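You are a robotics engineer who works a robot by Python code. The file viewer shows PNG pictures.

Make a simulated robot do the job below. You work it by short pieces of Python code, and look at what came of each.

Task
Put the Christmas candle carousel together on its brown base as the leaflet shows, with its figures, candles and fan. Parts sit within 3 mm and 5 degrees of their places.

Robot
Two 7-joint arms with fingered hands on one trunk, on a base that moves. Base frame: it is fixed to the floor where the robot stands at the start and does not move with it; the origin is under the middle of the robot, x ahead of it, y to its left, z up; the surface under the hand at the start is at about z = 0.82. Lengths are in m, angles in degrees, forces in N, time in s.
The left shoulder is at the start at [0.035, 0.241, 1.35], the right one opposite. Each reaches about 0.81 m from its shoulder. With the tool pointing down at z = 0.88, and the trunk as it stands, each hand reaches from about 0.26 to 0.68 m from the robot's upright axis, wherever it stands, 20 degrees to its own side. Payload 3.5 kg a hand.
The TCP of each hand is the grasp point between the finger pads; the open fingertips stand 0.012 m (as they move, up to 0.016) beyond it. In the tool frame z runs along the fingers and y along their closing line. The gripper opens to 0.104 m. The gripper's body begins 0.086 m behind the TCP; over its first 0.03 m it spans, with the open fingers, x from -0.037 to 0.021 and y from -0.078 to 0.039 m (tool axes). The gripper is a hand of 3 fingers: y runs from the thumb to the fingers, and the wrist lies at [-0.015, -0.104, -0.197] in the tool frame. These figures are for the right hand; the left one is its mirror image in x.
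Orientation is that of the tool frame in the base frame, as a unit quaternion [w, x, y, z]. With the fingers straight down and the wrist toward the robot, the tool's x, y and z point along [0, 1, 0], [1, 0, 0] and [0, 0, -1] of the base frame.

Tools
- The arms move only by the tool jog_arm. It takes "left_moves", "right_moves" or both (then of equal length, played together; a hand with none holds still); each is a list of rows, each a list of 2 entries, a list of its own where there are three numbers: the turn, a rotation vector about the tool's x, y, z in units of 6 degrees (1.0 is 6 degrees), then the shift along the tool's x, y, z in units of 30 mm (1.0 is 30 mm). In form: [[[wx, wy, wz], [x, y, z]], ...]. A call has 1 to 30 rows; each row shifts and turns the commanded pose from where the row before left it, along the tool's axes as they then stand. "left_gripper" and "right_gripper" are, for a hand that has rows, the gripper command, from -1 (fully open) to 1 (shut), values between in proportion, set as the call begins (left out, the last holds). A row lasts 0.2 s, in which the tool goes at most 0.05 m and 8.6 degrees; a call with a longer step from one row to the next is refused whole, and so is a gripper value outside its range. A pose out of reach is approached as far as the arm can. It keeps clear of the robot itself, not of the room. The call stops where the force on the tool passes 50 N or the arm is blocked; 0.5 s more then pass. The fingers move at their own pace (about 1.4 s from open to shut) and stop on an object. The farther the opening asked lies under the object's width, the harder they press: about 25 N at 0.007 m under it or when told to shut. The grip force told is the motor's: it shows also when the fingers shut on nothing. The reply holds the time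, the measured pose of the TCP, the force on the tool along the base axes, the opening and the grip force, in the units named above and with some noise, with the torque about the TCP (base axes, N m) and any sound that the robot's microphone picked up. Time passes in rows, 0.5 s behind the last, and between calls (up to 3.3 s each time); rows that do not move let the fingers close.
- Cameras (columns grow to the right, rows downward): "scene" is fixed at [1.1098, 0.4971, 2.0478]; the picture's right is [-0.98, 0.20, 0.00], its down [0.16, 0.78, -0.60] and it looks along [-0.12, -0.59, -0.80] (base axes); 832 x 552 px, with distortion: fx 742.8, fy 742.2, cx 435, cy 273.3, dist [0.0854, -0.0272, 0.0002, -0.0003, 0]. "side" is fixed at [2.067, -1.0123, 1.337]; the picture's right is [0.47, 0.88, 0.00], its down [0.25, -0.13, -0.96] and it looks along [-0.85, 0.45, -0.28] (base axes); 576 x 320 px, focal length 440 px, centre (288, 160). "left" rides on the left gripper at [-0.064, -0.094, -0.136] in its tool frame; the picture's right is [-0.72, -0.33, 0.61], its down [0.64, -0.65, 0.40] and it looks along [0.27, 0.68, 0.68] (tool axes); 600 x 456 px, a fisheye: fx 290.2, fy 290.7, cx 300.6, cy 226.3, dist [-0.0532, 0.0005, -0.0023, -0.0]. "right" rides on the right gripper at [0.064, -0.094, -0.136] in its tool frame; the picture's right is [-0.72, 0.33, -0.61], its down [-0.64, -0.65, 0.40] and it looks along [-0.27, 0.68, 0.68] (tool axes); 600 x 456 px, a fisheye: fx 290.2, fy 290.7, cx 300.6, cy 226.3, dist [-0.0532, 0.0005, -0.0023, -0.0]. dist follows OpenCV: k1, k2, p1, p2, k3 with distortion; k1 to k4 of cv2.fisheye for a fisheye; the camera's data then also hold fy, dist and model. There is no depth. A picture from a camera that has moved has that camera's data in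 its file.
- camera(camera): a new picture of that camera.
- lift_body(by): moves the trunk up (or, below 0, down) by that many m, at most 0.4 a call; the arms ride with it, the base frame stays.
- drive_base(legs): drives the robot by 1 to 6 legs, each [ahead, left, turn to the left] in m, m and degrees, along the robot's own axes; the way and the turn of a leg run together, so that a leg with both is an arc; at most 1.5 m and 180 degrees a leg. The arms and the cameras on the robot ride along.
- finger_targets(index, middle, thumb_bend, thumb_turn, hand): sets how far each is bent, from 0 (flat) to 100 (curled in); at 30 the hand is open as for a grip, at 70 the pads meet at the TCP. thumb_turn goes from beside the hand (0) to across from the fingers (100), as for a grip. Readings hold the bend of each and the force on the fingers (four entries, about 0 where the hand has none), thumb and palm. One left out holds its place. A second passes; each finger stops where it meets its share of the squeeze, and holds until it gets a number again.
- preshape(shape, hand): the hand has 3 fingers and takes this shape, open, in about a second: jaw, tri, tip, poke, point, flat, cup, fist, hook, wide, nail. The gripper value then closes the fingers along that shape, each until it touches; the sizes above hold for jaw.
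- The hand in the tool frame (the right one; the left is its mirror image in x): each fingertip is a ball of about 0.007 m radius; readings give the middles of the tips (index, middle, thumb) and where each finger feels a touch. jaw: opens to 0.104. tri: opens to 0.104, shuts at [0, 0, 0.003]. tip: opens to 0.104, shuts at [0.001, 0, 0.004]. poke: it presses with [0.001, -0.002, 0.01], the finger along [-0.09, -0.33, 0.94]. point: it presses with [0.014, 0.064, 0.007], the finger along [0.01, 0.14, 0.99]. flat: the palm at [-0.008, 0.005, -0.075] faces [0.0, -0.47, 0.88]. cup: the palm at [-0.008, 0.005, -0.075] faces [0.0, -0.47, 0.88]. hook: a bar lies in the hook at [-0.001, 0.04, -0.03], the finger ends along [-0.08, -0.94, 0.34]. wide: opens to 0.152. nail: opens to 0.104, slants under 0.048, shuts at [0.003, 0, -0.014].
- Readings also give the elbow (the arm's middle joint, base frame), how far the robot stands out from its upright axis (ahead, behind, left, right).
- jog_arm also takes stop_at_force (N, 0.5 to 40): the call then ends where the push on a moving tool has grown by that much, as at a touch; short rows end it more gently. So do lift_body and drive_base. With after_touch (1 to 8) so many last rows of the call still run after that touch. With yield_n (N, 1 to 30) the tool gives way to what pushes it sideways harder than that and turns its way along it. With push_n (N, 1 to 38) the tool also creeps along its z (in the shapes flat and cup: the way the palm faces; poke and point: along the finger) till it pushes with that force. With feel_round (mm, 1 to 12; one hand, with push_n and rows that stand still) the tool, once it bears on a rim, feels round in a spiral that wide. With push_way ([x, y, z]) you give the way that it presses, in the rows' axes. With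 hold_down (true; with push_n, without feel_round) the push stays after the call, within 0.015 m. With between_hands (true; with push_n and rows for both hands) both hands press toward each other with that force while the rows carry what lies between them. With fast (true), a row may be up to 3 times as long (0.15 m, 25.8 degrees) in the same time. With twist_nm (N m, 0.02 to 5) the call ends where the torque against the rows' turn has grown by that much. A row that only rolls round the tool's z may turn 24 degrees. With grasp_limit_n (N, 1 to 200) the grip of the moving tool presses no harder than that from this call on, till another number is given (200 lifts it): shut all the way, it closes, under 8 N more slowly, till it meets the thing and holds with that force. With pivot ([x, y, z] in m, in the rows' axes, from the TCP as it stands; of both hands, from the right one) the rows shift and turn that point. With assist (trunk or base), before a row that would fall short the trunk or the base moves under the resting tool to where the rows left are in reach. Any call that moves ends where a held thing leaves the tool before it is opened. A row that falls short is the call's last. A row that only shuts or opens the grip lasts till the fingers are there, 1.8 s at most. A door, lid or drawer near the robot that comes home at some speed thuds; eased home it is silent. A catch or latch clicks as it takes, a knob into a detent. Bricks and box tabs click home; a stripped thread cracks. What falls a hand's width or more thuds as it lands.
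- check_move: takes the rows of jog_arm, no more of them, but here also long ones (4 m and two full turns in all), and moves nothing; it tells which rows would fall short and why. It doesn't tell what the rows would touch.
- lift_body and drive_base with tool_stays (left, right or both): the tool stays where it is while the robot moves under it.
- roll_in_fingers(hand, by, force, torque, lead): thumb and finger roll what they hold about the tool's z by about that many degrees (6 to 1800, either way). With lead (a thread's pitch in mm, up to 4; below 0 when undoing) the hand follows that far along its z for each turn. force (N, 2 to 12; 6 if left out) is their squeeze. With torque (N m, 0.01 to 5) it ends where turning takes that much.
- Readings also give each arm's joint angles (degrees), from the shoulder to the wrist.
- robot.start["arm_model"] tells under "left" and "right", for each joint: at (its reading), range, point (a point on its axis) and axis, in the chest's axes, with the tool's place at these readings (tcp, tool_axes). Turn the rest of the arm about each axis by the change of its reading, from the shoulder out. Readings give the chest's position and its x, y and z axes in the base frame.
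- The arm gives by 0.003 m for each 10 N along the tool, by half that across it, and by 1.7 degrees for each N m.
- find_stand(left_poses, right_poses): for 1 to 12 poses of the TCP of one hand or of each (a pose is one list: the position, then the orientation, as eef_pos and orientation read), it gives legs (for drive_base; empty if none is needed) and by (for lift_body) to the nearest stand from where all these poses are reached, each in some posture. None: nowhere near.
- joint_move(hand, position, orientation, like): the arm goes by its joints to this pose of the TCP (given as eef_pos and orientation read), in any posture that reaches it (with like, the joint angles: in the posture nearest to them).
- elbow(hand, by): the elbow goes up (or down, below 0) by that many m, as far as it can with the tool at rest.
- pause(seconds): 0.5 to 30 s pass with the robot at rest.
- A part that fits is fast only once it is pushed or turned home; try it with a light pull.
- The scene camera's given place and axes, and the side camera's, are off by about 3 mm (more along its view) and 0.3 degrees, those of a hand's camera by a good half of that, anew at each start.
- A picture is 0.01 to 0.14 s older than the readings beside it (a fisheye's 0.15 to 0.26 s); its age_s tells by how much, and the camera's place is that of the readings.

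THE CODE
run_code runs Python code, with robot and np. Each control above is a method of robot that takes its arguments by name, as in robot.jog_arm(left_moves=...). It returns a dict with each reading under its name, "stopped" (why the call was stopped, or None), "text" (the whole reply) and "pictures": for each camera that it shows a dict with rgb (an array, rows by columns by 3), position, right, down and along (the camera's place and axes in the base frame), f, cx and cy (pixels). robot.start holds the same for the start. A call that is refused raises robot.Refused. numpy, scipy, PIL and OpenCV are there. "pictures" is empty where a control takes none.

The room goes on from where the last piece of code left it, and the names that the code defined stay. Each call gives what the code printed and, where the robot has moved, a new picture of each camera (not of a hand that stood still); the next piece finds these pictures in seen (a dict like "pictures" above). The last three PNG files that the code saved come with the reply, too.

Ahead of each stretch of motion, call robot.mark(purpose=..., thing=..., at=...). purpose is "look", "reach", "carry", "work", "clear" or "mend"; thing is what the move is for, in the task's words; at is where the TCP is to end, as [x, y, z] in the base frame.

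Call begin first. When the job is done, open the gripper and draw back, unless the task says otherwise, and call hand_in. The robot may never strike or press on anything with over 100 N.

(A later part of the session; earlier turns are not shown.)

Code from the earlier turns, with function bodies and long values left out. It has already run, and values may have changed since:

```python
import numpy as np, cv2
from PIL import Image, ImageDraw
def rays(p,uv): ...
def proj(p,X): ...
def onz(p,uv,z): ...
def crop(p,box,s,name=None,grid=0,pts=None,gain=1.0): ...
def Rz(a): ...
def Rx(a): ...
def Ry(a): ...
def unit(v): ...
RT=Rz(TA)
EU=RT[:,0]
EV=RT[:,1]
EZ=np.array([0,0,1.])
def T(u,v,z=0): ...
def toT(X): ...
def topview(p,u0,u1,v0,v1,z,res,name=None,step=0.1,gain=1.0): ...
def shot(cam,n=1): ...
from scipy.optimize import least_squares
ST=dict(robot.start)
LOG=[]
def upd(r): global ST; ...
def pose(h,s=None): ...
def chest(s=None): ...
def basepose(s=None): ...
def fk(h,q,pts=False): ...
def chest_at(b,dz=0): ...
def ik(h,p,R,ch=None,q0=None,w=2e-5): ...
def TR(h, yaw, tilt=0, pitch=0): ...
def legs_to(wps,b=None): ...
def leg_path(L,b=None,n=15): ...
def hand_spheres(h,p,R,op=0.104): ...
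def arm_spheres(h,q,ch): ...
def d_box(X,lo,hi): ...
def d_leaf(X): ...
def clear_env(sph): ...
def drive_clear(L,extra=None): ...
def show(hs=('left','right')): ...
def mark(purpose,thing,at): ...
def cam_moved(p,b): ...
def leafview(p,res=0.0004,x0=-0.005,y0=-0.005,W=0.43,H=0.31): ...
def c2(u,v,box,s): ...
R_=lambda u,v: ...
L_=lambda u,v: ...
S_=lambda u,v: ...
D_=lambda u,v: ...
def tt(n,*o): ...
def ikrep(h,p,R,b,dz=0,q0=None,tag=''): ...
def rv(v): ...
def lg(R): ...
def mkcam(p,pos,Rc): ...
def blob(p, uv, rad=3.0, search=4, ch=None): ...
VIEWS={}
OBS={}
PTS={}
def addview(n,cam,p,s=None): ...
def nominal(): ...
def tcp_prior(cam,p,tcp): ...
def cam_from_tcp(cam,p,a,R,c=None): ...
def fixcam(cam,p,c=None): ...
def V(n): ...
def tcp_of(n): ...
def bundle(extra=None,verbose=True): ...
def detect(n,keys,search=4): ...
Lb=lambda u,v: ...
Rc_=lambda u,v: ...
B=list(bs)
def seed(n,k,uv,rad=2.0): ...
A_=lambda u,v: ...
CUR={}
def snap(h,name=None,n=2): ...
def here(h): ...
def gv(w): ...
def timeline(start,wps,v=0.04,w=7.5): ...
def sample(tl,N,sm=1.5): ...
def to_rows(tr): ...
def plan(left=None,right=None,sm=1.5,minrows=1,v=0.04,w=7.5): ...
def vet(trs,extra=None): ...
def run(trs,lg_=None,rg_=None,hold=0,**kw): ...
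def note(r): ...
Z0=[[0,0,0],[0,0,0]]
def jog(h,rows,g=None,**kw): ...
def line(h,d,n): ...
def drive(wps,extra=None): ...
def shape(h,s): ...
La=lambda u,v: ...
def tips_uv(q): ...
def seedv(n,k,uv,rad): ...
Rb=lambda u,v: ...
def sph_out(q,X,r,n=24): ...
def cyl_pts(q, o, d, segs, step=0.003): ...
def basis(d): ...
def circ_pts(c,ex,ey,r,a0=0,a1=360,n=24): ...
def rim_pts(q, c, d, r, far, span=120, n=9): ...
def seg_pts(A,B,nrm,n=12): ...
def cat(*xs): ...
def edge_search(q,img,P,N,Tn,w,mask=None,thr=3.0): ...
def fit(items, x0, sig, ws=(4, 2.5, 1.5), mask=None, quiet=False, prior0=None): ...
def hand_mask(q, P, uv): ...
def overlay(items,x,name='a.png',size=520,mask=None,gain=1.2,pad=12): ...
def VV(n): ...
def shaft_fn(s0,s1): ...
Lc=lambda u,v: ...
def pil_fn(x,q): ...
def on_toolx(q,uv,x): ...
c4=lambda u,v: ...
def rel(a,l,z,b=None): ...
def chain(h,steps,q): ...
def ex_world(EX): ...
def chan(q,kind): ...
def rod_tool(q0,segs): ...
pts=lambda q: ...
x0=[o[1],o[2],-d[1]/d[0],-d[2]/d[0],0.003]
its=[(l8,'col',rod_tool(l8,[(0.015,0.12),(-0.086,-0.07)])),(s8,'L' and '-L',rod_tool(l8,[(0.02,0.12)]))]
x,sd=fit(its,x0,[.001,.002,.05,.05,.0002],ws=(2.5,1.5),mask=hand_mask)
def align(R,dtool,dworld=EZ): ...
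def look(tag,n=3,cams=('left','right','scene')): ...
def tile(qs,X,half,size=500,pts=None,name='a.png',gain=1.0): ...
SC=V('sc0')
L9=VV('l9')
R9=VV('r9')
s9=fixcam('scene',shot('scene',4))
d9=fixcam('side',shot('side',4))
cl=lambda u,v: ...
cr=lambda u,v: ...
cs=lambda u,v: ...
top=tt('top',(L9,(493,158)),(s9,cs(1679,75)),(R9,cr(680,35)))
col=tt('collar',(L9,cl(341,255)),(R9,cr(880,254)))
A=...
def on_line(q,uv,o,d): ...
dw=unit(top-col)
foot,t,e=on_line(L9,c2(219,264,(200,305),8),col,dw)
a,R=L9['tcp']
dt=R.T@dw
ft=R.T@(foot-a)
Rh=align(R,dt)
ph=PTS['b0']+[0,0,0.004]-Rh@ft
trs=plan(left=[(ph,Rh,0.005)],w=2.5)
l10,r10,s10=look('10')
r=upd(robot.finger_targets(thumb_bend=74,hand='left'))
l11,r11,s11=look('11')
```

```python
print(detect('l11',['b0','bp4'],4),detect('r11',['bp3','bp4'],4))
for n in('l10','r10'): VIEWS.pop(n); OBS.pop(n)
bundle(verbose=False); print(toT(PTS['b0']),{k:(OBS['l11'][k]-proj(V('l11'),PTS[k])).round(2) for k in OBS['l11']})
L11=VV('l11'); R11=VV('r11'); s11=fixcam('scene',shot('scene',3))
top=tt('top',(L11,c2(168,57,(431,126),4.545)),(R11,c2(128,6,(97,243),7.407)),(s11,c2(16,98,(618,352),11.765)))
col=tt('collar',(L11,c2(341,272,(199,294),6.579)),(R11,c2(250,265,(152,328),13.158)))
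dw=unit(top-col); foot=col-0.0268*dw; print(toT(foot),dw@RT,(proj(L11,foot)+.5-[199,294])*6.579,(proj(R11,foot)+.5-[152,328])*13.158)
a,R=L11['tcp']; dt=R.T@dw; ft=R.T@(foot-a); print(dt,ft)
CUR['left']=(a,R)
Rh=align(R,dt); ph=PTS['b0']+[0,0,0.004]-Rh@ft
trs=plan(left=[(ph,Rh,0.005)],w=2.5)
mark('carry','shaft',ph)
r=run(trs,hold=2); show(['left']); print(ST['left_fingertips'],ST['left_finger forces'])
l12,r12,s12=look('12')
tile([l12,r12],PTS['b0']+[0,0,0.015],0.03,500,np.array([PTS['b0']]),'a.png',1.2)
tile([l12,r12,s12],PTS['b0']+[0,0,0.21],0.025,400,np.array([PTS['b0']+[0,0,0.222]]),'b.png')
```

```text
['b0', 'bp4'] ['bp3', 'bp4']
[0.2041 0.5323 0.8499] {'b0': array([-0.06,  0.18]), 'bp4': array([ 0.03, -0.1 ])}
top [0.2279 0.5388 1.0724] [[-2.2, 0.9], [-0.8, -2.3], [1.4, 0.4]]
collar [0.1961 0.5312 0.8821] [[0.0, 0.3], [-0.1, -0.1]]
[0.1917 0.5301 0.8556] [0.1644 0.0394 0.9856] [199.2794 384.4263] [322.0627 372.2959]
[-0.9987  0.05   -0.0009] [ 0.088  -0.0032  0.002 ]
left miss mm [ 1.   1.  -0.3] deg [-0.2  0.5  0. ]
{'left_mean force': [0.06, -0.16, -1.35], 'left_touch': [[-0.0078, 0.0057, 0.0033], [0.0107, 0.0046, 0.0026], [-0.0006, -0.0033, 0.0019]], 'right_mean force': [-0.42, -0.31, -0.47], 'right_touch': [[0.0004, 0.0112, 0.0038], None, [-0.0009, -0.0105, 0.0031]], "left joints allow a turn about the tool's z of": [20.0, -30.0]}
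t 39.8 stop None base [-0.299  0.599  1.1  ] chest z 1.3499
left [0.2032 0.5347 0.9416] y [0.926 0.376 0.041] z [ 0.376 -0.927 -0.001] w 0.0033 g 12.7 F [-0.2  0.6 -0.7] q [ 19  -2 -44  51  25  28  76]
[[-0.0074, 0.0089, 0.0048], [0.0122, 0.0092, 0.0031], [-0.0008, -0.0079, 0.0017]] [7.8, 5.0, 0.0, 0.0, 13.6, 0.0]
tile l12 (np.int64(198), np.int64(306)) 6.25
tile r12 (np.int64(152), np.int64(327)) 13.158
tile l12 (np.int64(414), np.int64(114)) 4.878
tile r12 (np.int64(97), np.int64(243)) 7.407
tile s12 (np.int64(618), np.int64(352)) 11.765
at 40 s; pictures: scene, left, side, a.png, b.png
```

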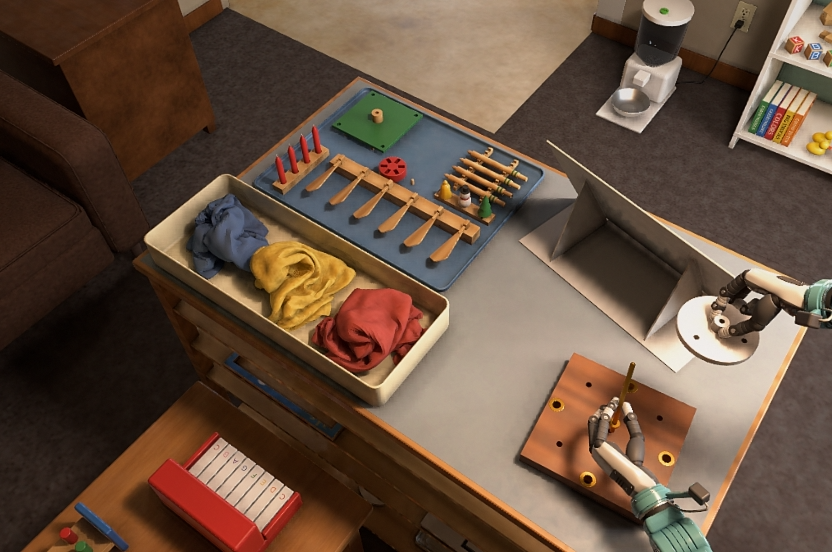

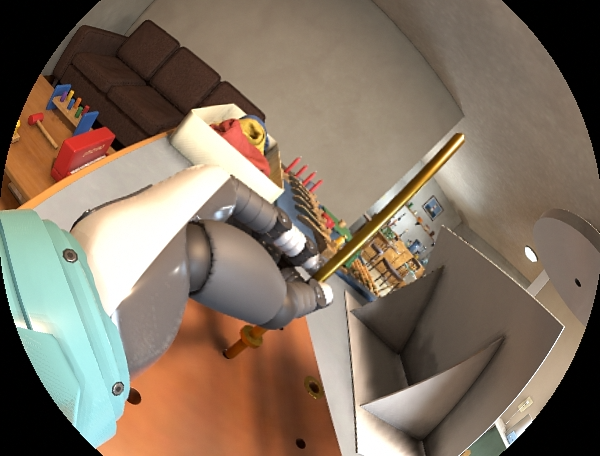

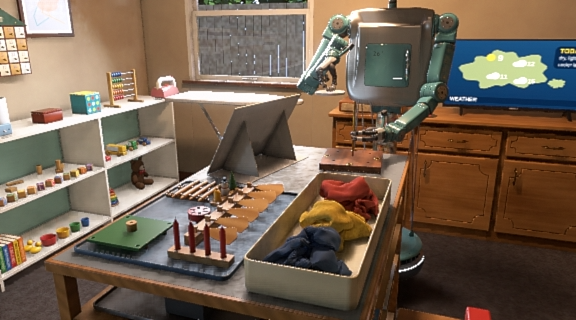

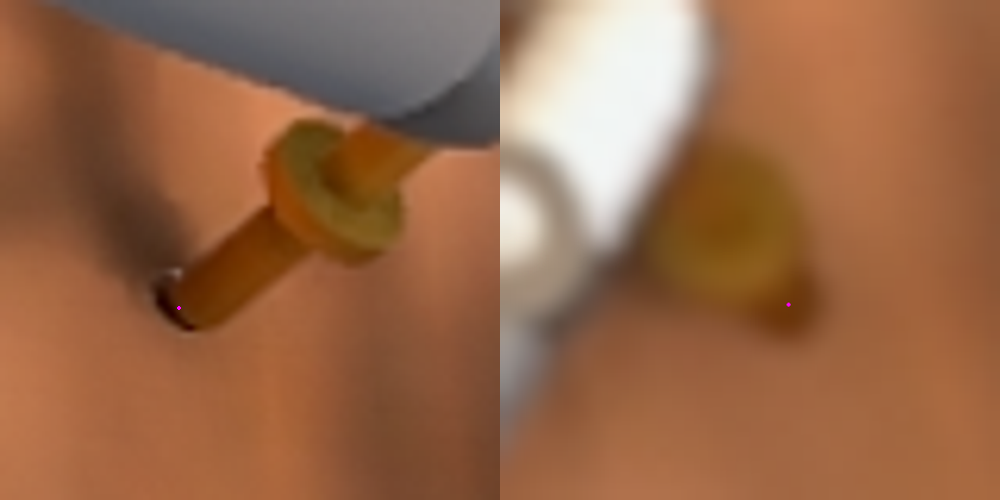

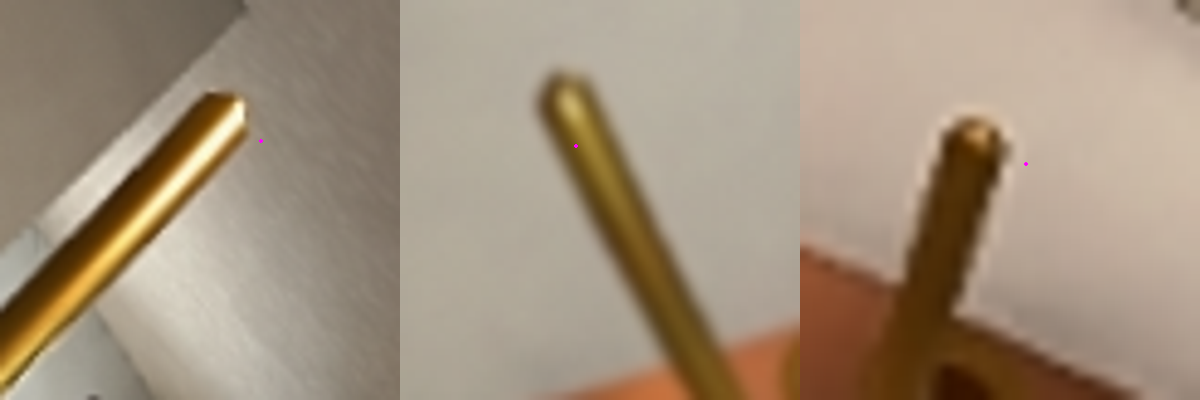

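```python
print(detect('l12',['bp4'],4),detect('r12',['bp3','bp4'],4))
def reg(n,keys=None):
    # refine one hand view alone on known points
    v=VIEWS[n]; a0,R0=tcp_prior(v['cam'],v['p'],v['tcp']); ks=keys or list(OBS[n]); X=np.array([PTS[k] for k in ks]); U=np.array([OBS[n][k] for k in ks])
    def f(d): return np.r_[(proj(cam_from_tcp(v['cam'],v['p'],a0+d[:3],R0@rv(d[3:])),X)-U).ravel()/0.25,d[:3]/0.0008,d[3:]/np.radians(0.09)]
    s=least_squares(f,np.zeros(6),x_scale=1e-3,loss='soft_l1',f_scale=2); d=s.x; v['est']=(a0+d[:3],R0@rv(d[3:]))
    print('reg',n,(d[:3]@RT*1000).round(1),np.degrees(d[3:]).round(2),'res',np.abs(s.fun[:-6]*0.25).max().round(2)); q=VV(n); q['name']=n; return q
L12=reg('l12'); R12=reg('r12'); s12=fixcam('scene',shot('scene',3))
top=tt('top',(L12,c2(238,103,(414,114),4.878)),(R12,c2(165,93,(97,243),7.407)),(s12,c2(175,138,(618,352),11.765)))
col=tt('collar',(L12,c2(336,192,(198,306),6.25)),(R12,c2(225,224,(152,327),13.158)))
dw=unit(top-col); foot=col-0.0268*dw; print(toT(foot),dw@RT)
def rodw(segs):
    def fn(x,q): return cyl_pts(q,T(x[0],x[1],x[2]),unit(EZ+x[3]*EU+x[4]*EV),segs,0.0015)
    return fn
def colw(s,r,far,span=150):
    def fn(x,q):
        d=unit(EZ+x[3]*EU+x[4]*EV); return rim_pts(q,T(x[0],x[1],x[2])+s*d,d,r,far,span)
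    return fn
x0=np.r_[toT(foot),(dw@RT)[:2]]
its=[(L12,'-L',rodw([(0.004,0.016,.0035,.0035)])),(L12,'-B',rodw([(0.12,0.21,.0035,.0035)])),(R12,'-B',rodw([(0.13,0.21,.0035,.0035)])),(s12,'-B',rodw([(0.15,0.21,.0035,.0035)])),(L12,'-L',colw(0,0.0033,False,100))]
x,sd=fit(its,x0,[.002,.002,.001,.02,.02],ws=(2,1.5)); print(x,sd,'foot-hole',x[:3]-toT(PTS['b0']))
def pts(q): return np.vstack([rodw([(0,0.02,.0035,.0035)])(x,q)[0][::3],circ_pts(PTS['b0'],EU,EV,0.004)[0],colw(0,0.0035,False)(x,q)[0]])
tile([L12,R12],PTS['b0']+[0,0,0.006],0.016,600,pts,'a.png',1.3)
```

```text
[] ['bp3', 'bp4']
Traceback (most recent call last):
  File "code37", line 9, in <module>
    L12=reg('l12'); R12=reg('r12'); s12=fixcam('scene',shot('scene',3))
  File "code37", line 7, in reg
    s=least_squares(f,np.zeros(6),x_scale=1e-3,loss='soft_l1',f_scale=2); d=s.x; v['est']=(a0+d[:3],R0@rv(d[3:]))
  File "code37", line 6, in f
    def f(d): return np.r_[(proj(cam_from_tcp(v['cam'],v['p'],a0+d[:3],R0@rv(d[3:])),X)-U).ravel()/0.25,d[:3]/0.0008,d[3:]/np.radians(0.09)]
                            ~~~~^^^^^^^^^^^^^^^^^^^^^^^^^^^^^^^^^^^^^^^^^^^^^^^^^^^^^^^
IndexError: index 0 is out of bounds for axis 0 with size 0
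at 40 s; pictures: none, as the robot has not moved
```

```python
_blob=blob
def blob(p,uv,rad=3.0,search=4,ch=None):
    H,W=p['rgb'].shape[:2]
    if not(rad+1<uv[0]<W-rad-1 and rad+1<uv[1]<H-rad-1): return None
    b=_blob({'rgb':cv2.copyMakeBorder(p['rgb'],40,40,40,40,cv2.BORDER_REPLICATE)},np.array(uv)+40,rad,search,ch)
    return None if b is None else b-40
print(detect('l12',['bp4'],4))
L12=reg('l12'); R12=reg('r12'); s12=fixcam('scene',shot('scene',3))
top=tt('top',(L12,c2(238,103,(414,114),4.878)),(R12,c2(165,93,(97,243),7.407)),(s12,c2(175,138,(618,352),11.765)))
col=tt('collar',(L12,c2(336,192,(198,306),6.25)),(R12,c2(225,224,(152,327),13.158)))
dw=unit(top-col); foot=col-0.0268*dw; print(toT(foot),dw@RT)
def rodw(segs):
    def fn(x,q): return cyl_pts(q,T(x[0],x[1],x[2]),unit(EZ+x[3]*EU+x[4]*EV),segs,0.0015)
    return fn
def colw(s,r,far,span=150):
    def fn(x,q):
        d=unit(EZ+x[3]*EU+x[4]*EV); return rim_pts(q,T(x[0],x[1],x[2])+s*d,d,r,far,span)
    return fn
x0=np.r_[toT(foot),(dw@RT)[:2]]
its=[(L12,'-L',rodw([(0.004,0.016,.0035,.0035)])),(L12,'-B',rodw([(0.12,0.21,.0035,.0035)])),(R12,'-B',rodw([(0.13,0.21,.0035,.0035)])),(s12,'-B',rodw([(0.15,0.21,.0035,.0035)]))]
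x,sd=fit(its,x0,[.002,.002,.001,.02,.02],ws=(2,1.5)); print(x,sd,'foot-hole',x[:3]-toT(PTS['b0']))
def pts(q): return np.vstack([rodw([(0,0.02,.0035,.0035)])(x,q)[0][::3],circ_pts(PTS['b0'],EU,EV,0.004)[0],colw(0,0.0035,False)(x,q)[0]])
tile([L12,R12],PTS['b0']+[0,0,0.006],0.016,600,pts,'a.png',1.3)
```

```text
['bp4']
reg l12 [-0.6 -0.1 -0.2] [ 0.01  0.   -0.01] res 0.05
reg r12 [-0.   0.  -0.2] [ 0.01 -0.01 -0.02] res 0.1
top [0.2104 0.5337 1.0742] [[-0.3, 1.4], [-1.1, -0.6], [0.4, -0.0]]
collar [0.2026 0.5324 0.8813] [[0.0, 0.0], [-0.0, -0.0]]
[0.2015 0.5323 0.8545] [0.0402 0.0066 0.9992]
fit ['11/18 0.53', '64/122 0.73', '108/108 0.17', '68/82 0.41']
[0.2025 0.5322 0.8545 0.0381 0.0072] [0.0004 0.0002 0.001  0.0021 0.0013] foot-hole [-0.0016 -0.0002  0.0047]
tile l12 (np.int64(210), np.int64(330)) 14.286
tile r12 (np.int64(162), np.int64(338)) 30.0
at 40 s; pictures: a.png
```

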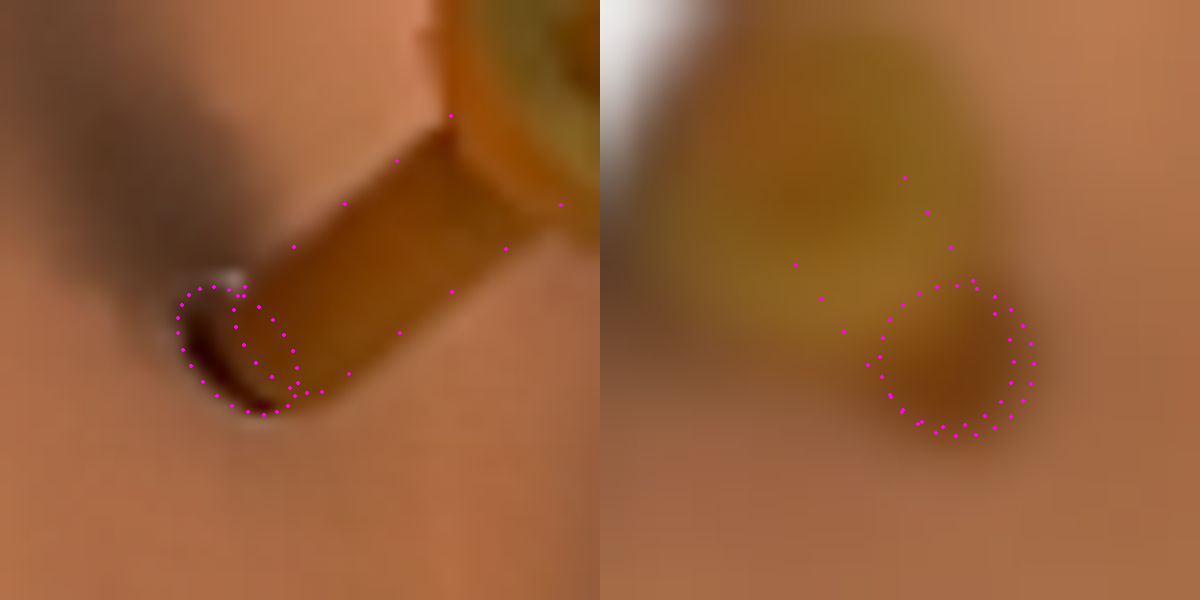

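```python
a,R=L12['tcp']; CUR['left']=(a,R); foot=PTS['b0']+np.array([0,0,0.003])-0.0023*EU-0.0001*EV; dt=R.T@unit(EZ+0.039*EU+0.007*EV); ft=R.T@(foot-a)
Rh=align(R,dt); ph=PTS['b0']+[0,0,0.003]-Rh@ft
trs=plan(left=[(ph,Rh,0.002),(ph-[0,0,0.001],None,0.001),(ph-[0,0,0.008],None,0.002),(ph-[0,0,0.03],None,0.004)],w=2,sm=1)
mark('carry','shaft',ph-[0,0,0.024])
r=run(trs,stop_at_force=4); show(['left']); print(ST['left_fingertips'],ST['left_finger forces'],ST['left_moment'],'down',ph[2]-pose('left')[0][2])
l13,r13,s13=look('13')
tile([l13,r13],PTS['b0']+[0,0,0.015],0.03,500,np.array([PTS['b0']]),'a.png',1.2)
```

```text
left miss mm [ 0.  -0.7  2.7] deg [-0.2 -0.3  0.1]
{'left_touch': [[-0.0067, 0.0064, 0.0037], [0.0119, 0.0048, 0.0015], [-0.001, -0.0021, 0.0027]], 'right_touch': [[-0.0003, 0.0111, 0.0033], None, [-0.0002, -0.0109, 0.0027]], "left joints allow a turn about the tool's z of": [0.0, -30.0], 'stopped in row 13 (left hand)': "the force on the tool changed by as much as was asked; the commanded pose now lies on the row's line, as far along as the tool got"}
STOPPED stopped in row 13 (left hand): the force on the tool changed by as much as was asked; the commanded pose now lies on the row's line, as far along as the tool got
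t 43.1 stop stopped in row 13 (left hand): the force on the tool changed by as much as was asked; the commanded pose now lies on the row's line, as far along as the tool got base [-0.299  0.599  1.1  ] chest z 1.3499
left [0.2022 0.5327 0.914 ] y [0.923 0.377 0.083] z [ 0.377 -0.926  0.013] w 0.0027 g 13.3 F [-0.6 -0.2 -0.1] q [ 28  -5 -63  30  43  44  75]
[[-0.006, 0.0102, 0.005], [0.0122, 0.0092, 0.0031], [-0.0014, -0.0065, 0.0025]] [7.7, 5.2, 0.0, 0.1, 13.6, 0.1] [0.03, -0.02, -0.02] down 0.027292353282956316
tile l13 (np.int64(217), np.int64(285)) 5.814
tile r13 (np.int64(152), np.int64(327)) 13.158
at 43 s; pictures: scene, left, side, a.png
```

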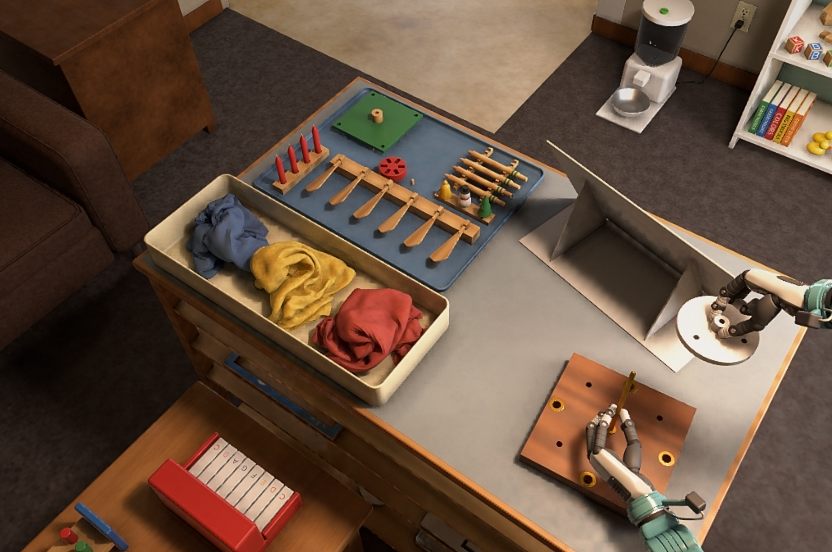

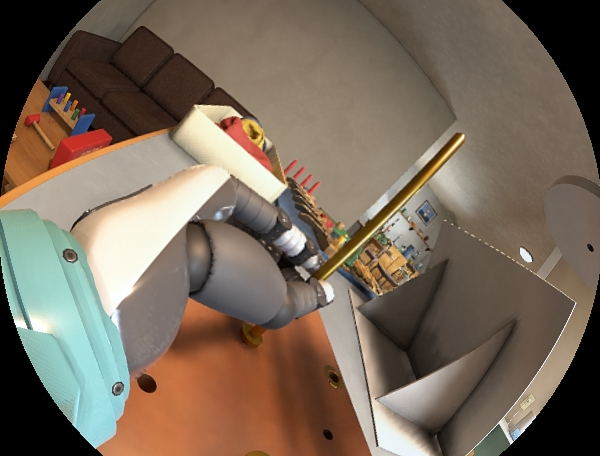

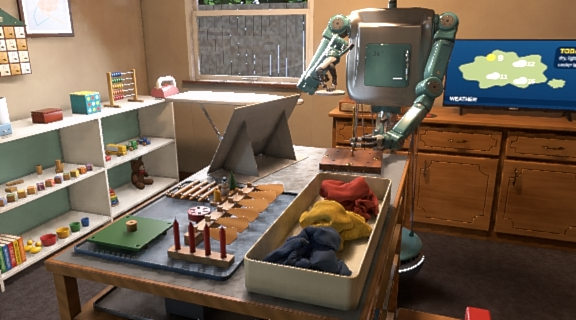

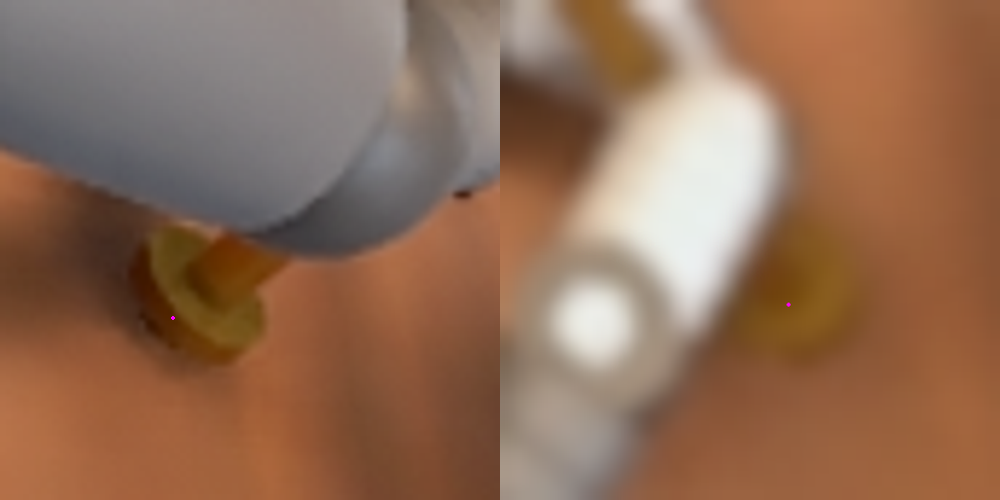

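```python
print(detect('l13',['bp4','bp3'],4)); L13=reg('l13')
print('collar top',on_line(L13,c2(207,291,(217,285),5.814),PTS['b0'],EZ)[1:])
mark('work','shaft',here('left')[0]-[0,0,0.002])
z0=pose('left')[0][2]
r=jog('left',line('left',[0,0,-0.004],4)+[Z0]*2,stop_at_force=9); show(['left']); print('dz',pose('left')[0][2]-z0)
l14=snap('left','l14'); VIEWS['l14']['tips']=l14['tips']; print(detect('l14',['bp4','bp3'],4)); L14=reg('l14')
tile([L13,L14],PTS['b0']+[0,0,0.005],0.02,450,np.vstack([circ_pts(PTS['b0'],EU,EV,0.009)[0],circ_pts(PTS['b0']+[0,0,0.004],EU,EV,0.009)[0]]),'a.png',1.2)
```

```text
['bp4', 'bp3']
reg l13 [ 0.1 -0.4  0.7] [-0.04 -0.03 -0.02] res 0.12
collar top (np.float64(0.0074873461189269965), array([-0.4, -0.5]))
{'left_mean force': [0.46, 0.1, 5.4], 'left_touch': [[-0.0076, 0.0056, 0.003], [0.0117, 0.0045, 0.0022], [-0.0025, -0.0023, 0.0015]], 'right_mean force': [-0.31, 0.01, -0.63], 'right_touch': [[0.0001, 0.011, 0.0047], None, [-0.0004, -0.011, 0.003]], "left joints allow a turn about the tool's z of": [0.0, -30.0]}
t 44.5 stop None base [-0.299  0.599  1.1  ] chest z 1.3505
left [0.2028 0.5328 0.9145] y [0.923 0.376 0.083] z [ 0.376 -0.926  0.012] w 0.0028 g 12.8 F [0.7 0.2 4.6] q [ 30  -4 -69  29  49  46  74]
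dz 0.0004999999999999449
['bp4', 'bp3']
reg l14 [-0.1 -0.1 -0.1] [-0.05 -0.02 -0.01] res 0.15
tile l13 (np.int64(221), np.int64(308)) 8.036
tile l14 (np.int64(223), np.int64(307)) 8.036
at 44 s; pictures: scene, side, a.png
```

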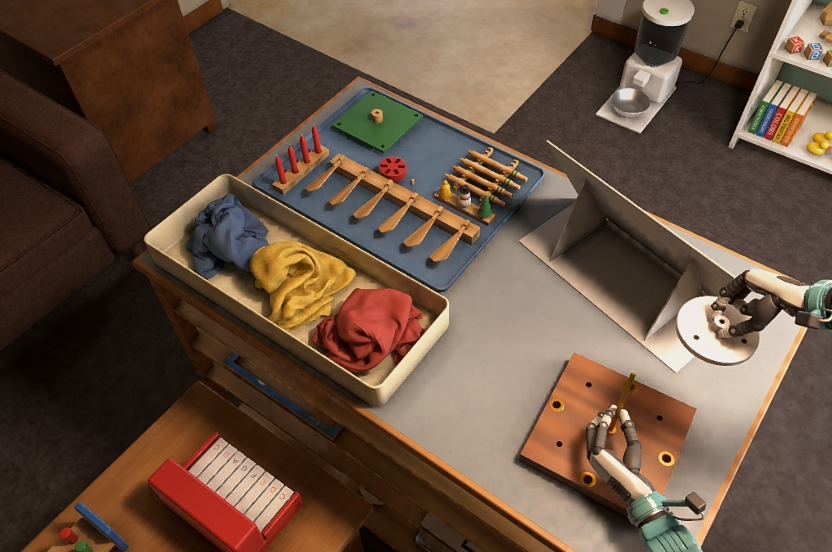

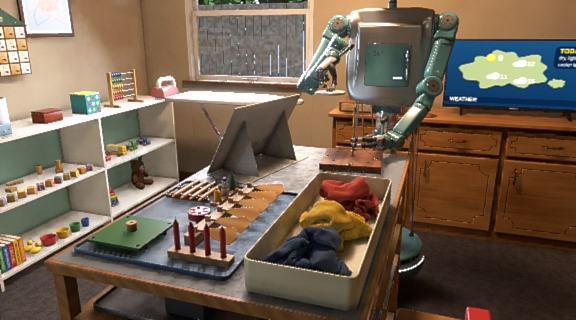

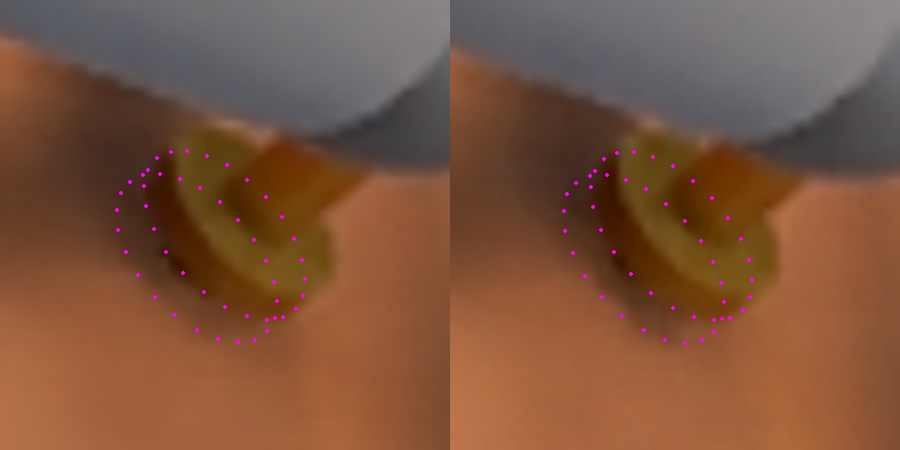

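```python
print(toT(L13['tcp'][0]),toT(L14['tcp'][0]))
for s in LOG[-3:]:
    a2,B_=fk('left',s['left_joint angles']); cp,cR=chest(s); print(s['clock'],toT(cp+cR@a2),toT(s['left_eef_pos']),cp[2],s['left_joint angles'],s['left_ft_force'],s['left_moment'])
print(r['text'][-600:])
print(robot.check_move(left_moves=line('left',[0,0,-0.008],2))['text'][:300])
print('base side', tt('corner bottom',(V('sc0'),c2(790,1036,(505,340),5.5)),(V('sd0'),(381,170))))
SC=V('sc0'); ct=onz(SC,c2(808,1008,(505,340),5.5),PTS['b0'][2]); print(on_line(SC,c2(790,1037,(505,340),5.5),ct,EZ))
L3=VV('l3'); L2=V('l2')
for nm,uv in(('pil0 foot',(418,868)),('pil0 shoulder',(493,812)),('pil0 top shoulder',(905,467)),('pil0 tip',(955,418))): print(nm,toT(on_line(L2,La(*uv),T(0.7,0.086,0.843),EU)[0]))
```

```text
[0.2028 0.5322 0.9149] [0.2023 0.5326 0.9138]
39.8 [0.2018 0.5326 0.9413] [0.2032 0.5347 0.9416] 1.3499 [19.0, -1.5, -44.0, 51.0, 25.1, 27.5, 75.8] [0.3, 0.5, -0.7] [0.01, 0.01, -0.01]
43.1 [0.2011 0.5315 0.9146] [0.2022 0.5327 0.914 ] 1.3499 [28.5, -4.6, -63.0, 30.0, 42.7, 44.4, 75.4] [-0.6, 0.3, -0.1] [0.03, -0.02, -0.02]
44.5 [0.2004 0.5321 0.9131] [0.2028 0.5328 0.9145] 1.3505 [29.9, -4.4, -68.6, 28.9, 49.0, 45.9, 74.4] [0.6, -0.4, 4.6] [0.0, -0.02, -0.01]

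right_fingertips: [[0.0004, 0.0136, 0.0043], [-0.009, -0.0026, -0.0589], [0.0002, -0.0164, 0.0033]]
right_touch: [[0.0001, 0.011, 0.0047], -, [-0.0004, -0.011, 0.003]]
right_joint angles: [18.6, 25.9, -26.1, 139.1, 0.6, -105.9, 86.8]
right_elbow: [0.2405, 0.0641, 1.0905]
left joints allow a turn about the tool's z of: [0.0, -30.0]
trunk travel left (down, up): [-0.445, 0.309]
robot x, y, heading: [0.4039, 0.4114, -45.6]
stands out: [0.538, 0.24, 0.297, 0.432]
chest position: [0.4145, 0.4043, 1.3505]
chest axes: [[0.6961, -0.7168, -0.0404], [0.7174, 0.6967, -0.0001], [0.0282, -0.0289, 0.9992]]
every row is in reach
left fingertips at the last pose, as now bent (base frame): [[0.706, -0.006, 0.911], [0.707, -0.005, 0.892], [0.692, 0.004, 0.905]]
corner bottom [0.0764 0.6238 0.7682] [[-3.5, 6.1], [-2.5, -1.3]]
base side [0.6791 0.1555 0.7682]
(array([0.6895, 0.1629, 0.8255]), np.float64(-0.02436226448240514), array([-0.1, -0.1]))
pil0 foot [0.6357 0.086  0.843 ]
pil0 shoulder [0.658 0.086 0.843]
pil0 top shoulder [0.7816 0.086  0.843 ]
pil0 tip [0.7981 0.086  0.843 ]
at 44 s; pictures: scene, side
```

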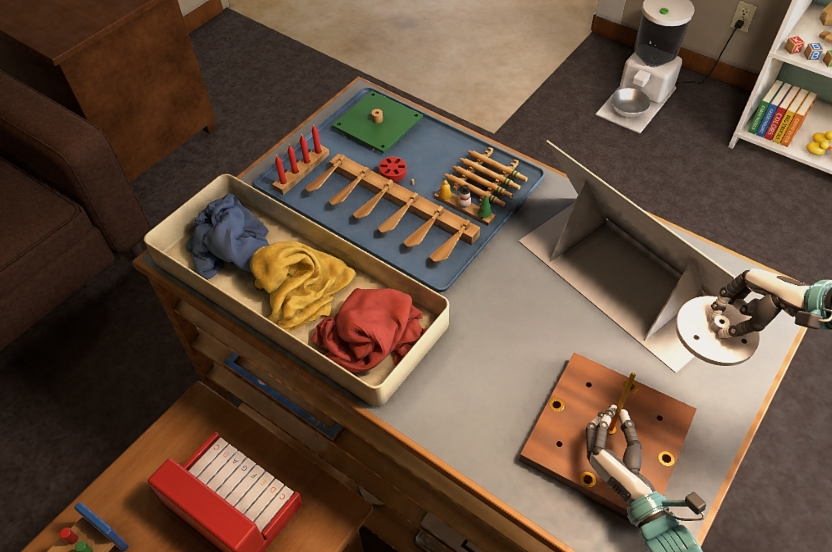

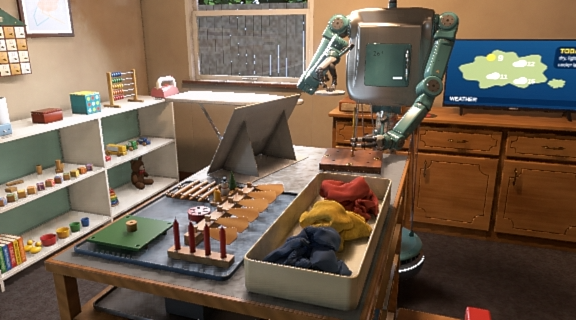

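```python
mark('work','shaft',here('left')[0]-[0,0,0.003])
r=jog('left',line('left',[0,0,-0.006],4)+[Z0]*2,stop_at_force=9); show(['left']); print(ST['left_fingertips'])
l15=snap('left','l15'); VIEWS['l15']['tips']=l15['tips']; print(detect('l15',['bp4','bp3'],4)); L15=reg('l15'); print(toT(L15['tcp'][0]))
tile([L14,L15],PTS['b0']+[0,0,0.005],0.02,450,np.vstack([circ_pts(PTS['b0'],EU,EV,0.009)[0],circ_pts(PTS['b0']+[0,0,0.004],EU,EV,0.009)[0]]),'a.png',1.2)
```

```text
{'left_mean force': [-1.87, -2.48, 7.73], 'left_touch': [[-0.0081, 0.0072, -0.0009], [0.0111, 0.005, 0.0003], [-0.0042, 0.0006, -0.0021]], 'right_mean force': [0.19, -0.32, -1.23], 'right_touch': [[-0.0002, 0.011, 0.0041], None, [0.0002, -0.0113, 0.0034]], "left joints allow a turn about the tool's z of": [0.0, -30.0]}
t 45.9 stop None base [-0.299  0.599  1.1  ] chest z 1.3519
left [0.2029 0.5321 0.9102] y [0.924 0.374 0.083] z [ 0.375 -0.927  0.009] w 0.0 g 10.7 F [ 0.6 -3.4  7.3] q [ 32  -8 -74  20  52  50  78]
[[-0.006, 0.0102, 0.005], [0.0122, 0.0092, 0.0031], [-0.0051, -0.0045, 0.0006]]
['bp4', 'bp3']
reg l15 [-0.8 -0.7 -0.3] [-0.04 -0.01 -0.01] res 0.07
[0.2024 0.531  0.9099]
tile l14 (np.int64(223), np.int64(307)) 8.036
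tile l15 (np.int64(225), np.int64(303)) 8.036
at 46 s; pictures: scene, left, side, a.png
```

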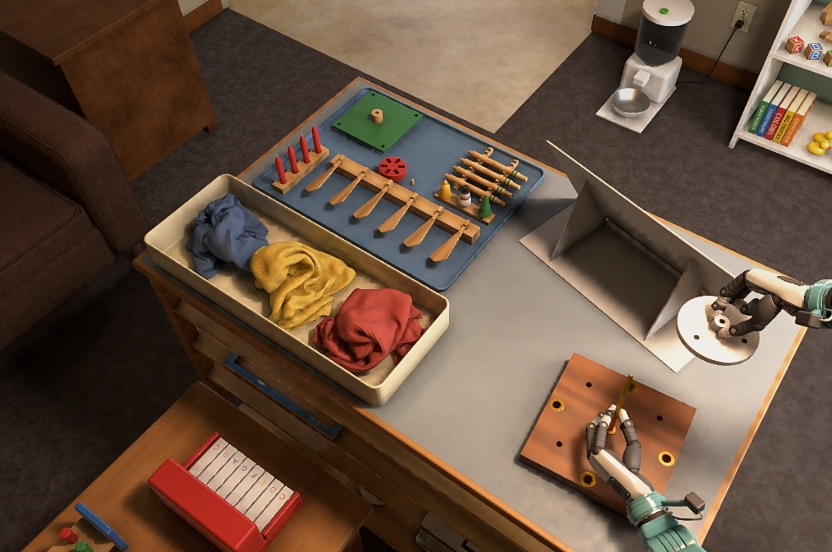

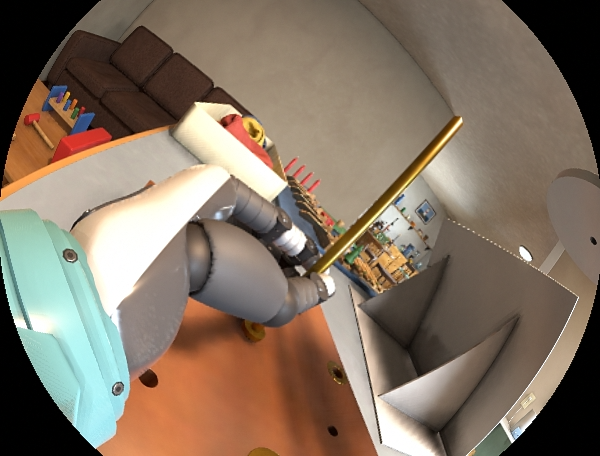

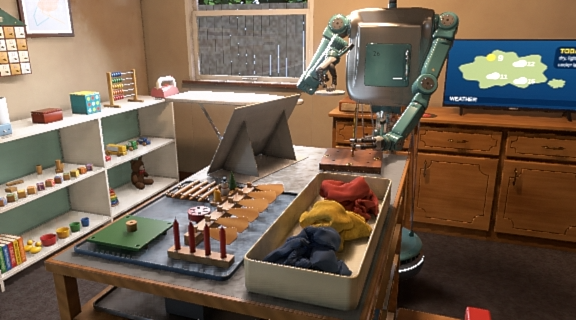

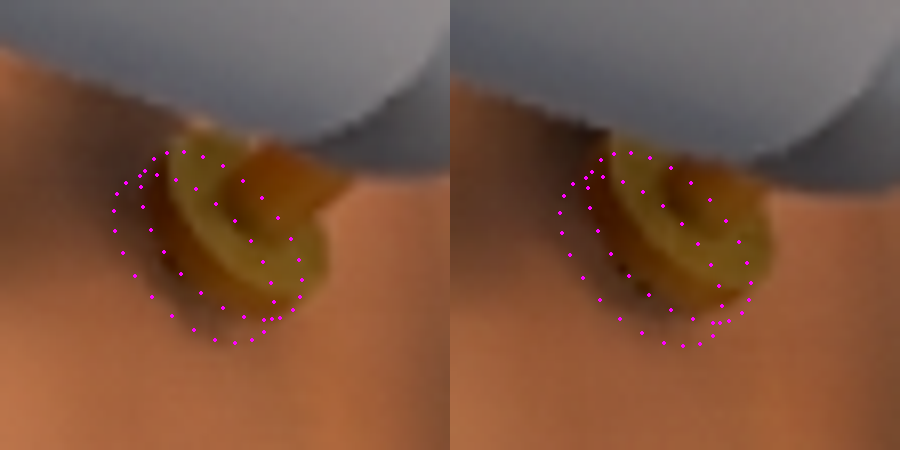

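```python
for n in('l12','r12','l13','l14','l15'): pass
a,R=here('left'); zt=R[:,2]*[1,1,0]
mark('clear','shaft',a-0.10*zt+[0,0,0.05])
r=jog('left',[Z0],gv(0.035))
CUR['left']=(a-[0,0,0.003],R)
trs=plan(left=[(a-0.035*zt+[0,0,0.002],None,0.015),(a-0.10*zt+[0,0,0.05],TR('left',22,90),0.03)])
r=run(trs,hold=2); show(['left'])
l16,r16,s16=look('16'); d16=fixcam('side',shot('side',3))
print(detect('l16',['bp4','bp3'],4),detect('r16',['bp3','bp4','bp2'],4)); L16=reg('l16'); R16=reg('r16')
def shaft_stand(x,q,s0=0.05,s1=0.185): return cyl_pts(q,PTS['b0']+x[0]*EU+x[1]*EV,unit(EZ+x[2]*EU+x[3]*EV),[(s0,s1,.0035,.0035)],0.003)
tile([L16,R16,s16],PTS['b0']+[0,0,0.19],0.025,400,np.array([PTS['b0']+[0,0,0.2]]),'b.png')
```

```text
{'left_mean force': [-0.92, -1.04, 2.53], 'right_mean force': [0.17, 0.08, -1.05], 'right_touch': [[0.0005, 0.0108, 0.0044], None, [-0.0001, -0.0105, 0.0035]], "left joints allow a turn about the tool's z of": [0.0, -30.0]}
left miss mm [-0.7  0.8 -0. ] deg [ 0.3  0.2 -0. ]
{'left_mean force': [-0.13, 0.35, 0.18], 'right_mean force': [-0.42, 0.21, -0.95], 'right_touch': [[0.0001, 0.0106, 0.0038], None, [0.0006, -0.0101, 0.0031]], "left joints allow a turn about the tool's z of": [50.0, -10.0]}
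t 49.2 stop None base [-0.299  0.599  1.1  ] chest z 1.3508
left [0.1649 0.6252 0.9601] y [ 0.927  0.374 -0.001] z [ 0.374 -0.927 -0.006] w 0.0347 g 0.0 F [ 0.4 -0.4  0.1] q [ 18  24 -62  78  67  29  54]
['bp4', 'bp3'] ['bp3', 'bp4', 'bp2']
reg l16 [-0.3 -0.4 -0.9] [-0.04  0.03  0.01] res 0.21
reg r16 [ 0.7 -0.1  0. ] [-0.    0.01 -0.06] res 0.28
tile l16 (np.int64(421), np.int64(226)) 7.407
tile r16 (np.int64(106), np.int64(257)) 8.0
tile s16 (np.int64(615), np.int64(359)) 11.765
at 49 s; pictures: scene, left, side, b.png
```

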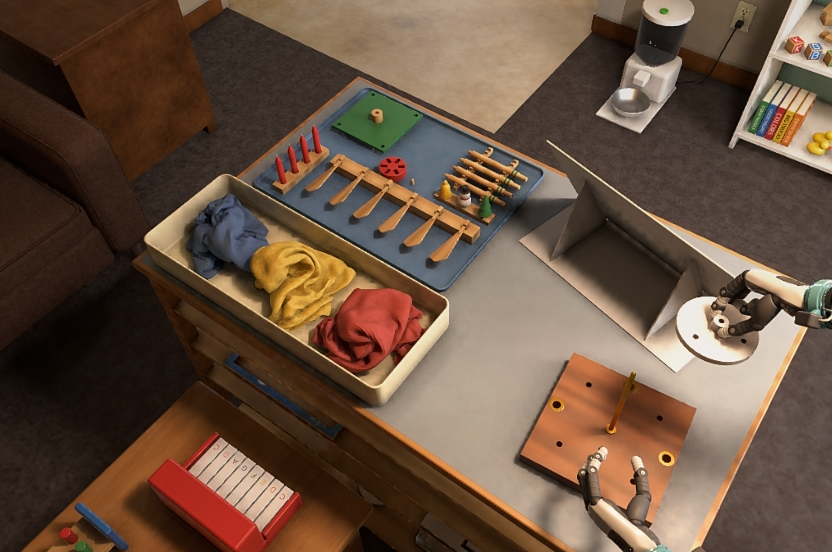

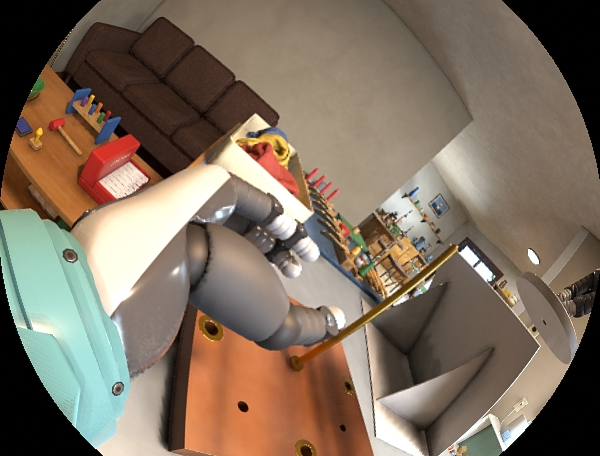

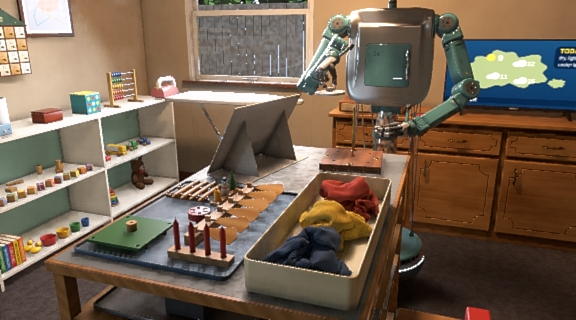

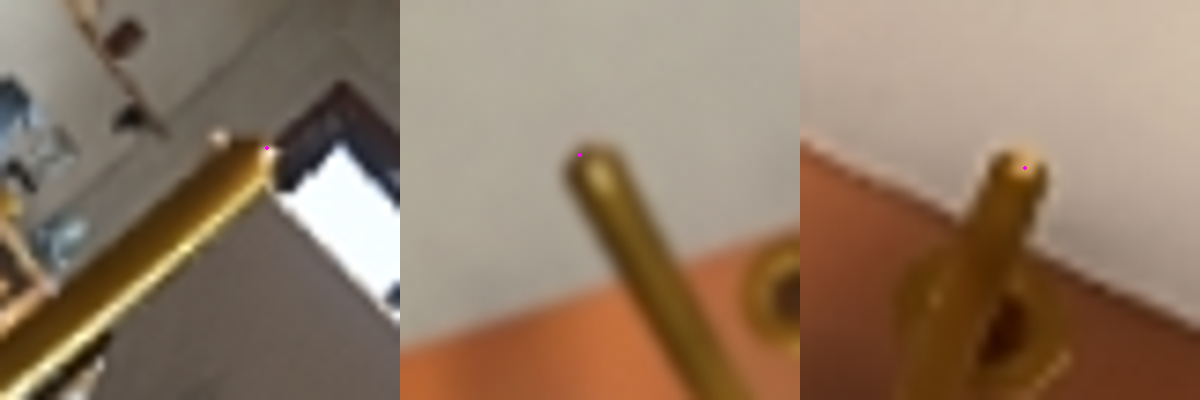

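```python
top=tt('top',(L16,c2(268,150,(421,226),7.407)),(R16,c2(192,168,(106,257),8)),(s16,c2(220,168,(615,359),11.765)))
its=[(L16,'GB',lambda x,q:shaft_stand(x,q,0.10,0.18)),(R16,'-B',lambda x,q:shaft_stand(x,q,0.06,0.19)),(s16,'-B',lambda x,q:shaft_stand(x,q,0.03,0.13))]
xs,sd=fit(its,[0,0,0,0],[.0005,.0005,.02,.02],ws=(2,1.5)); print(xs,sd,'top',toT(PTS['b0'])[:2]+xs[:2]+0.2*xs[2:])
# disc size from the tray pictures
dc=np.mean([PTS[k] for k in('d30','d150','d270')],0); print('disc',toT(dc),[np.linalg.norm(PTS[k]-dc).round(4) for k in('d30','d150','d270')],toT(PTS['d0'])-toT(dc))
R3=VV('r3'); R4=VV('r4'); L3=VV('l3'); R2=V('r2')
f=lambda x,q:rim_pts(q,dc+[x[0],x[1],0],EZ,x[2],True,170,20); g=lambda x,q:rim_pts(q,dc+[x[0],x[1],-x[3]],EZ,x[2],False,120,15)
print(fit([(R3,'R',f),(R4,'R',f),(R2,'R',f),(L3,'R',g),(V('l2'),'R',f),(V('l2'),'R',g)],[0,0,0.06,0.008],[.001,.001,.003,.003],mask=hand_mask))
a,R=R16['tcp']
def disc_pose(x): return a+R@x[:3], R@Ry(-30)@Rx(180)@rv(x[3:6])
def disc_pts(x):
    c,M=disc_pose(x); return {'d0':c+0.0178*M[:,2],**{k:c+0.0403*M@[np.cos(np.radians(t)),np.sin(np.radians(t)),0] for k,t in(('d150',15),('d270',135),('d30',255))}}
x0=np.r_[Ry(-30)@[0,0,0.0105]+[0,0,0.003],0,0,0]
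print({k:proj(R16,X).round(1) for k,X in disc_pts(x0).items()},disc_pose(x0)[1].T@RT)
tile([R16,s16,L16],disc_pose(x0)[0],0.07,500,np.array(list(disc_pts(x0).values())),'a.png')
```

```text
top [0.2039 0.5318 1.049 ] [[-0.6, 0.8], [-0.7, -1.1], [0.5, 0.1]]
fit ['47/54 0.23', '88/88 0.11', '49/68 0.59']
[ 0.0003 -0.0004 -0.0015 -0.0012] [0.0002 0.0002 0.0015 0.0013] top [0.2041 0.5317]
disc [0.8849 0.1309 0.8334] [np.float64(0.04), np.float64(0.0402), np.float64(0.0399)] [0.0001 0.0004 0.0178]
fit ['13/20 0.08', '11/20 0.13', '20/20 0.19', '15/15 0.12', '20/20 0.08', '13/15 0.11']
(array([-0.0002, -0.0001,  0.0601,  0.0094]), array([0.0002, 0.0001, 0.0001, 0.0005]))
{'d0': array([289.2, 273.6]), 'd150': array([224. , 277.4]), 'd270': array([313.1, 342.6]), 'd30': array([318. , 251.4])} [[ 0.6927  0.7212  0.0001]
 [-0.7212  0.6927 -0.0039]
 [-0.0028  0.0026  1.    ]]
tile r16 (np.int64(182), np.int64(185)) 2.427
tile s16 (np.int64(666), np.int64(277)) 4.902
tile l16 (np.int64(496), np.int64(261)) 4.63
at 49 s; pictures: a.png
```

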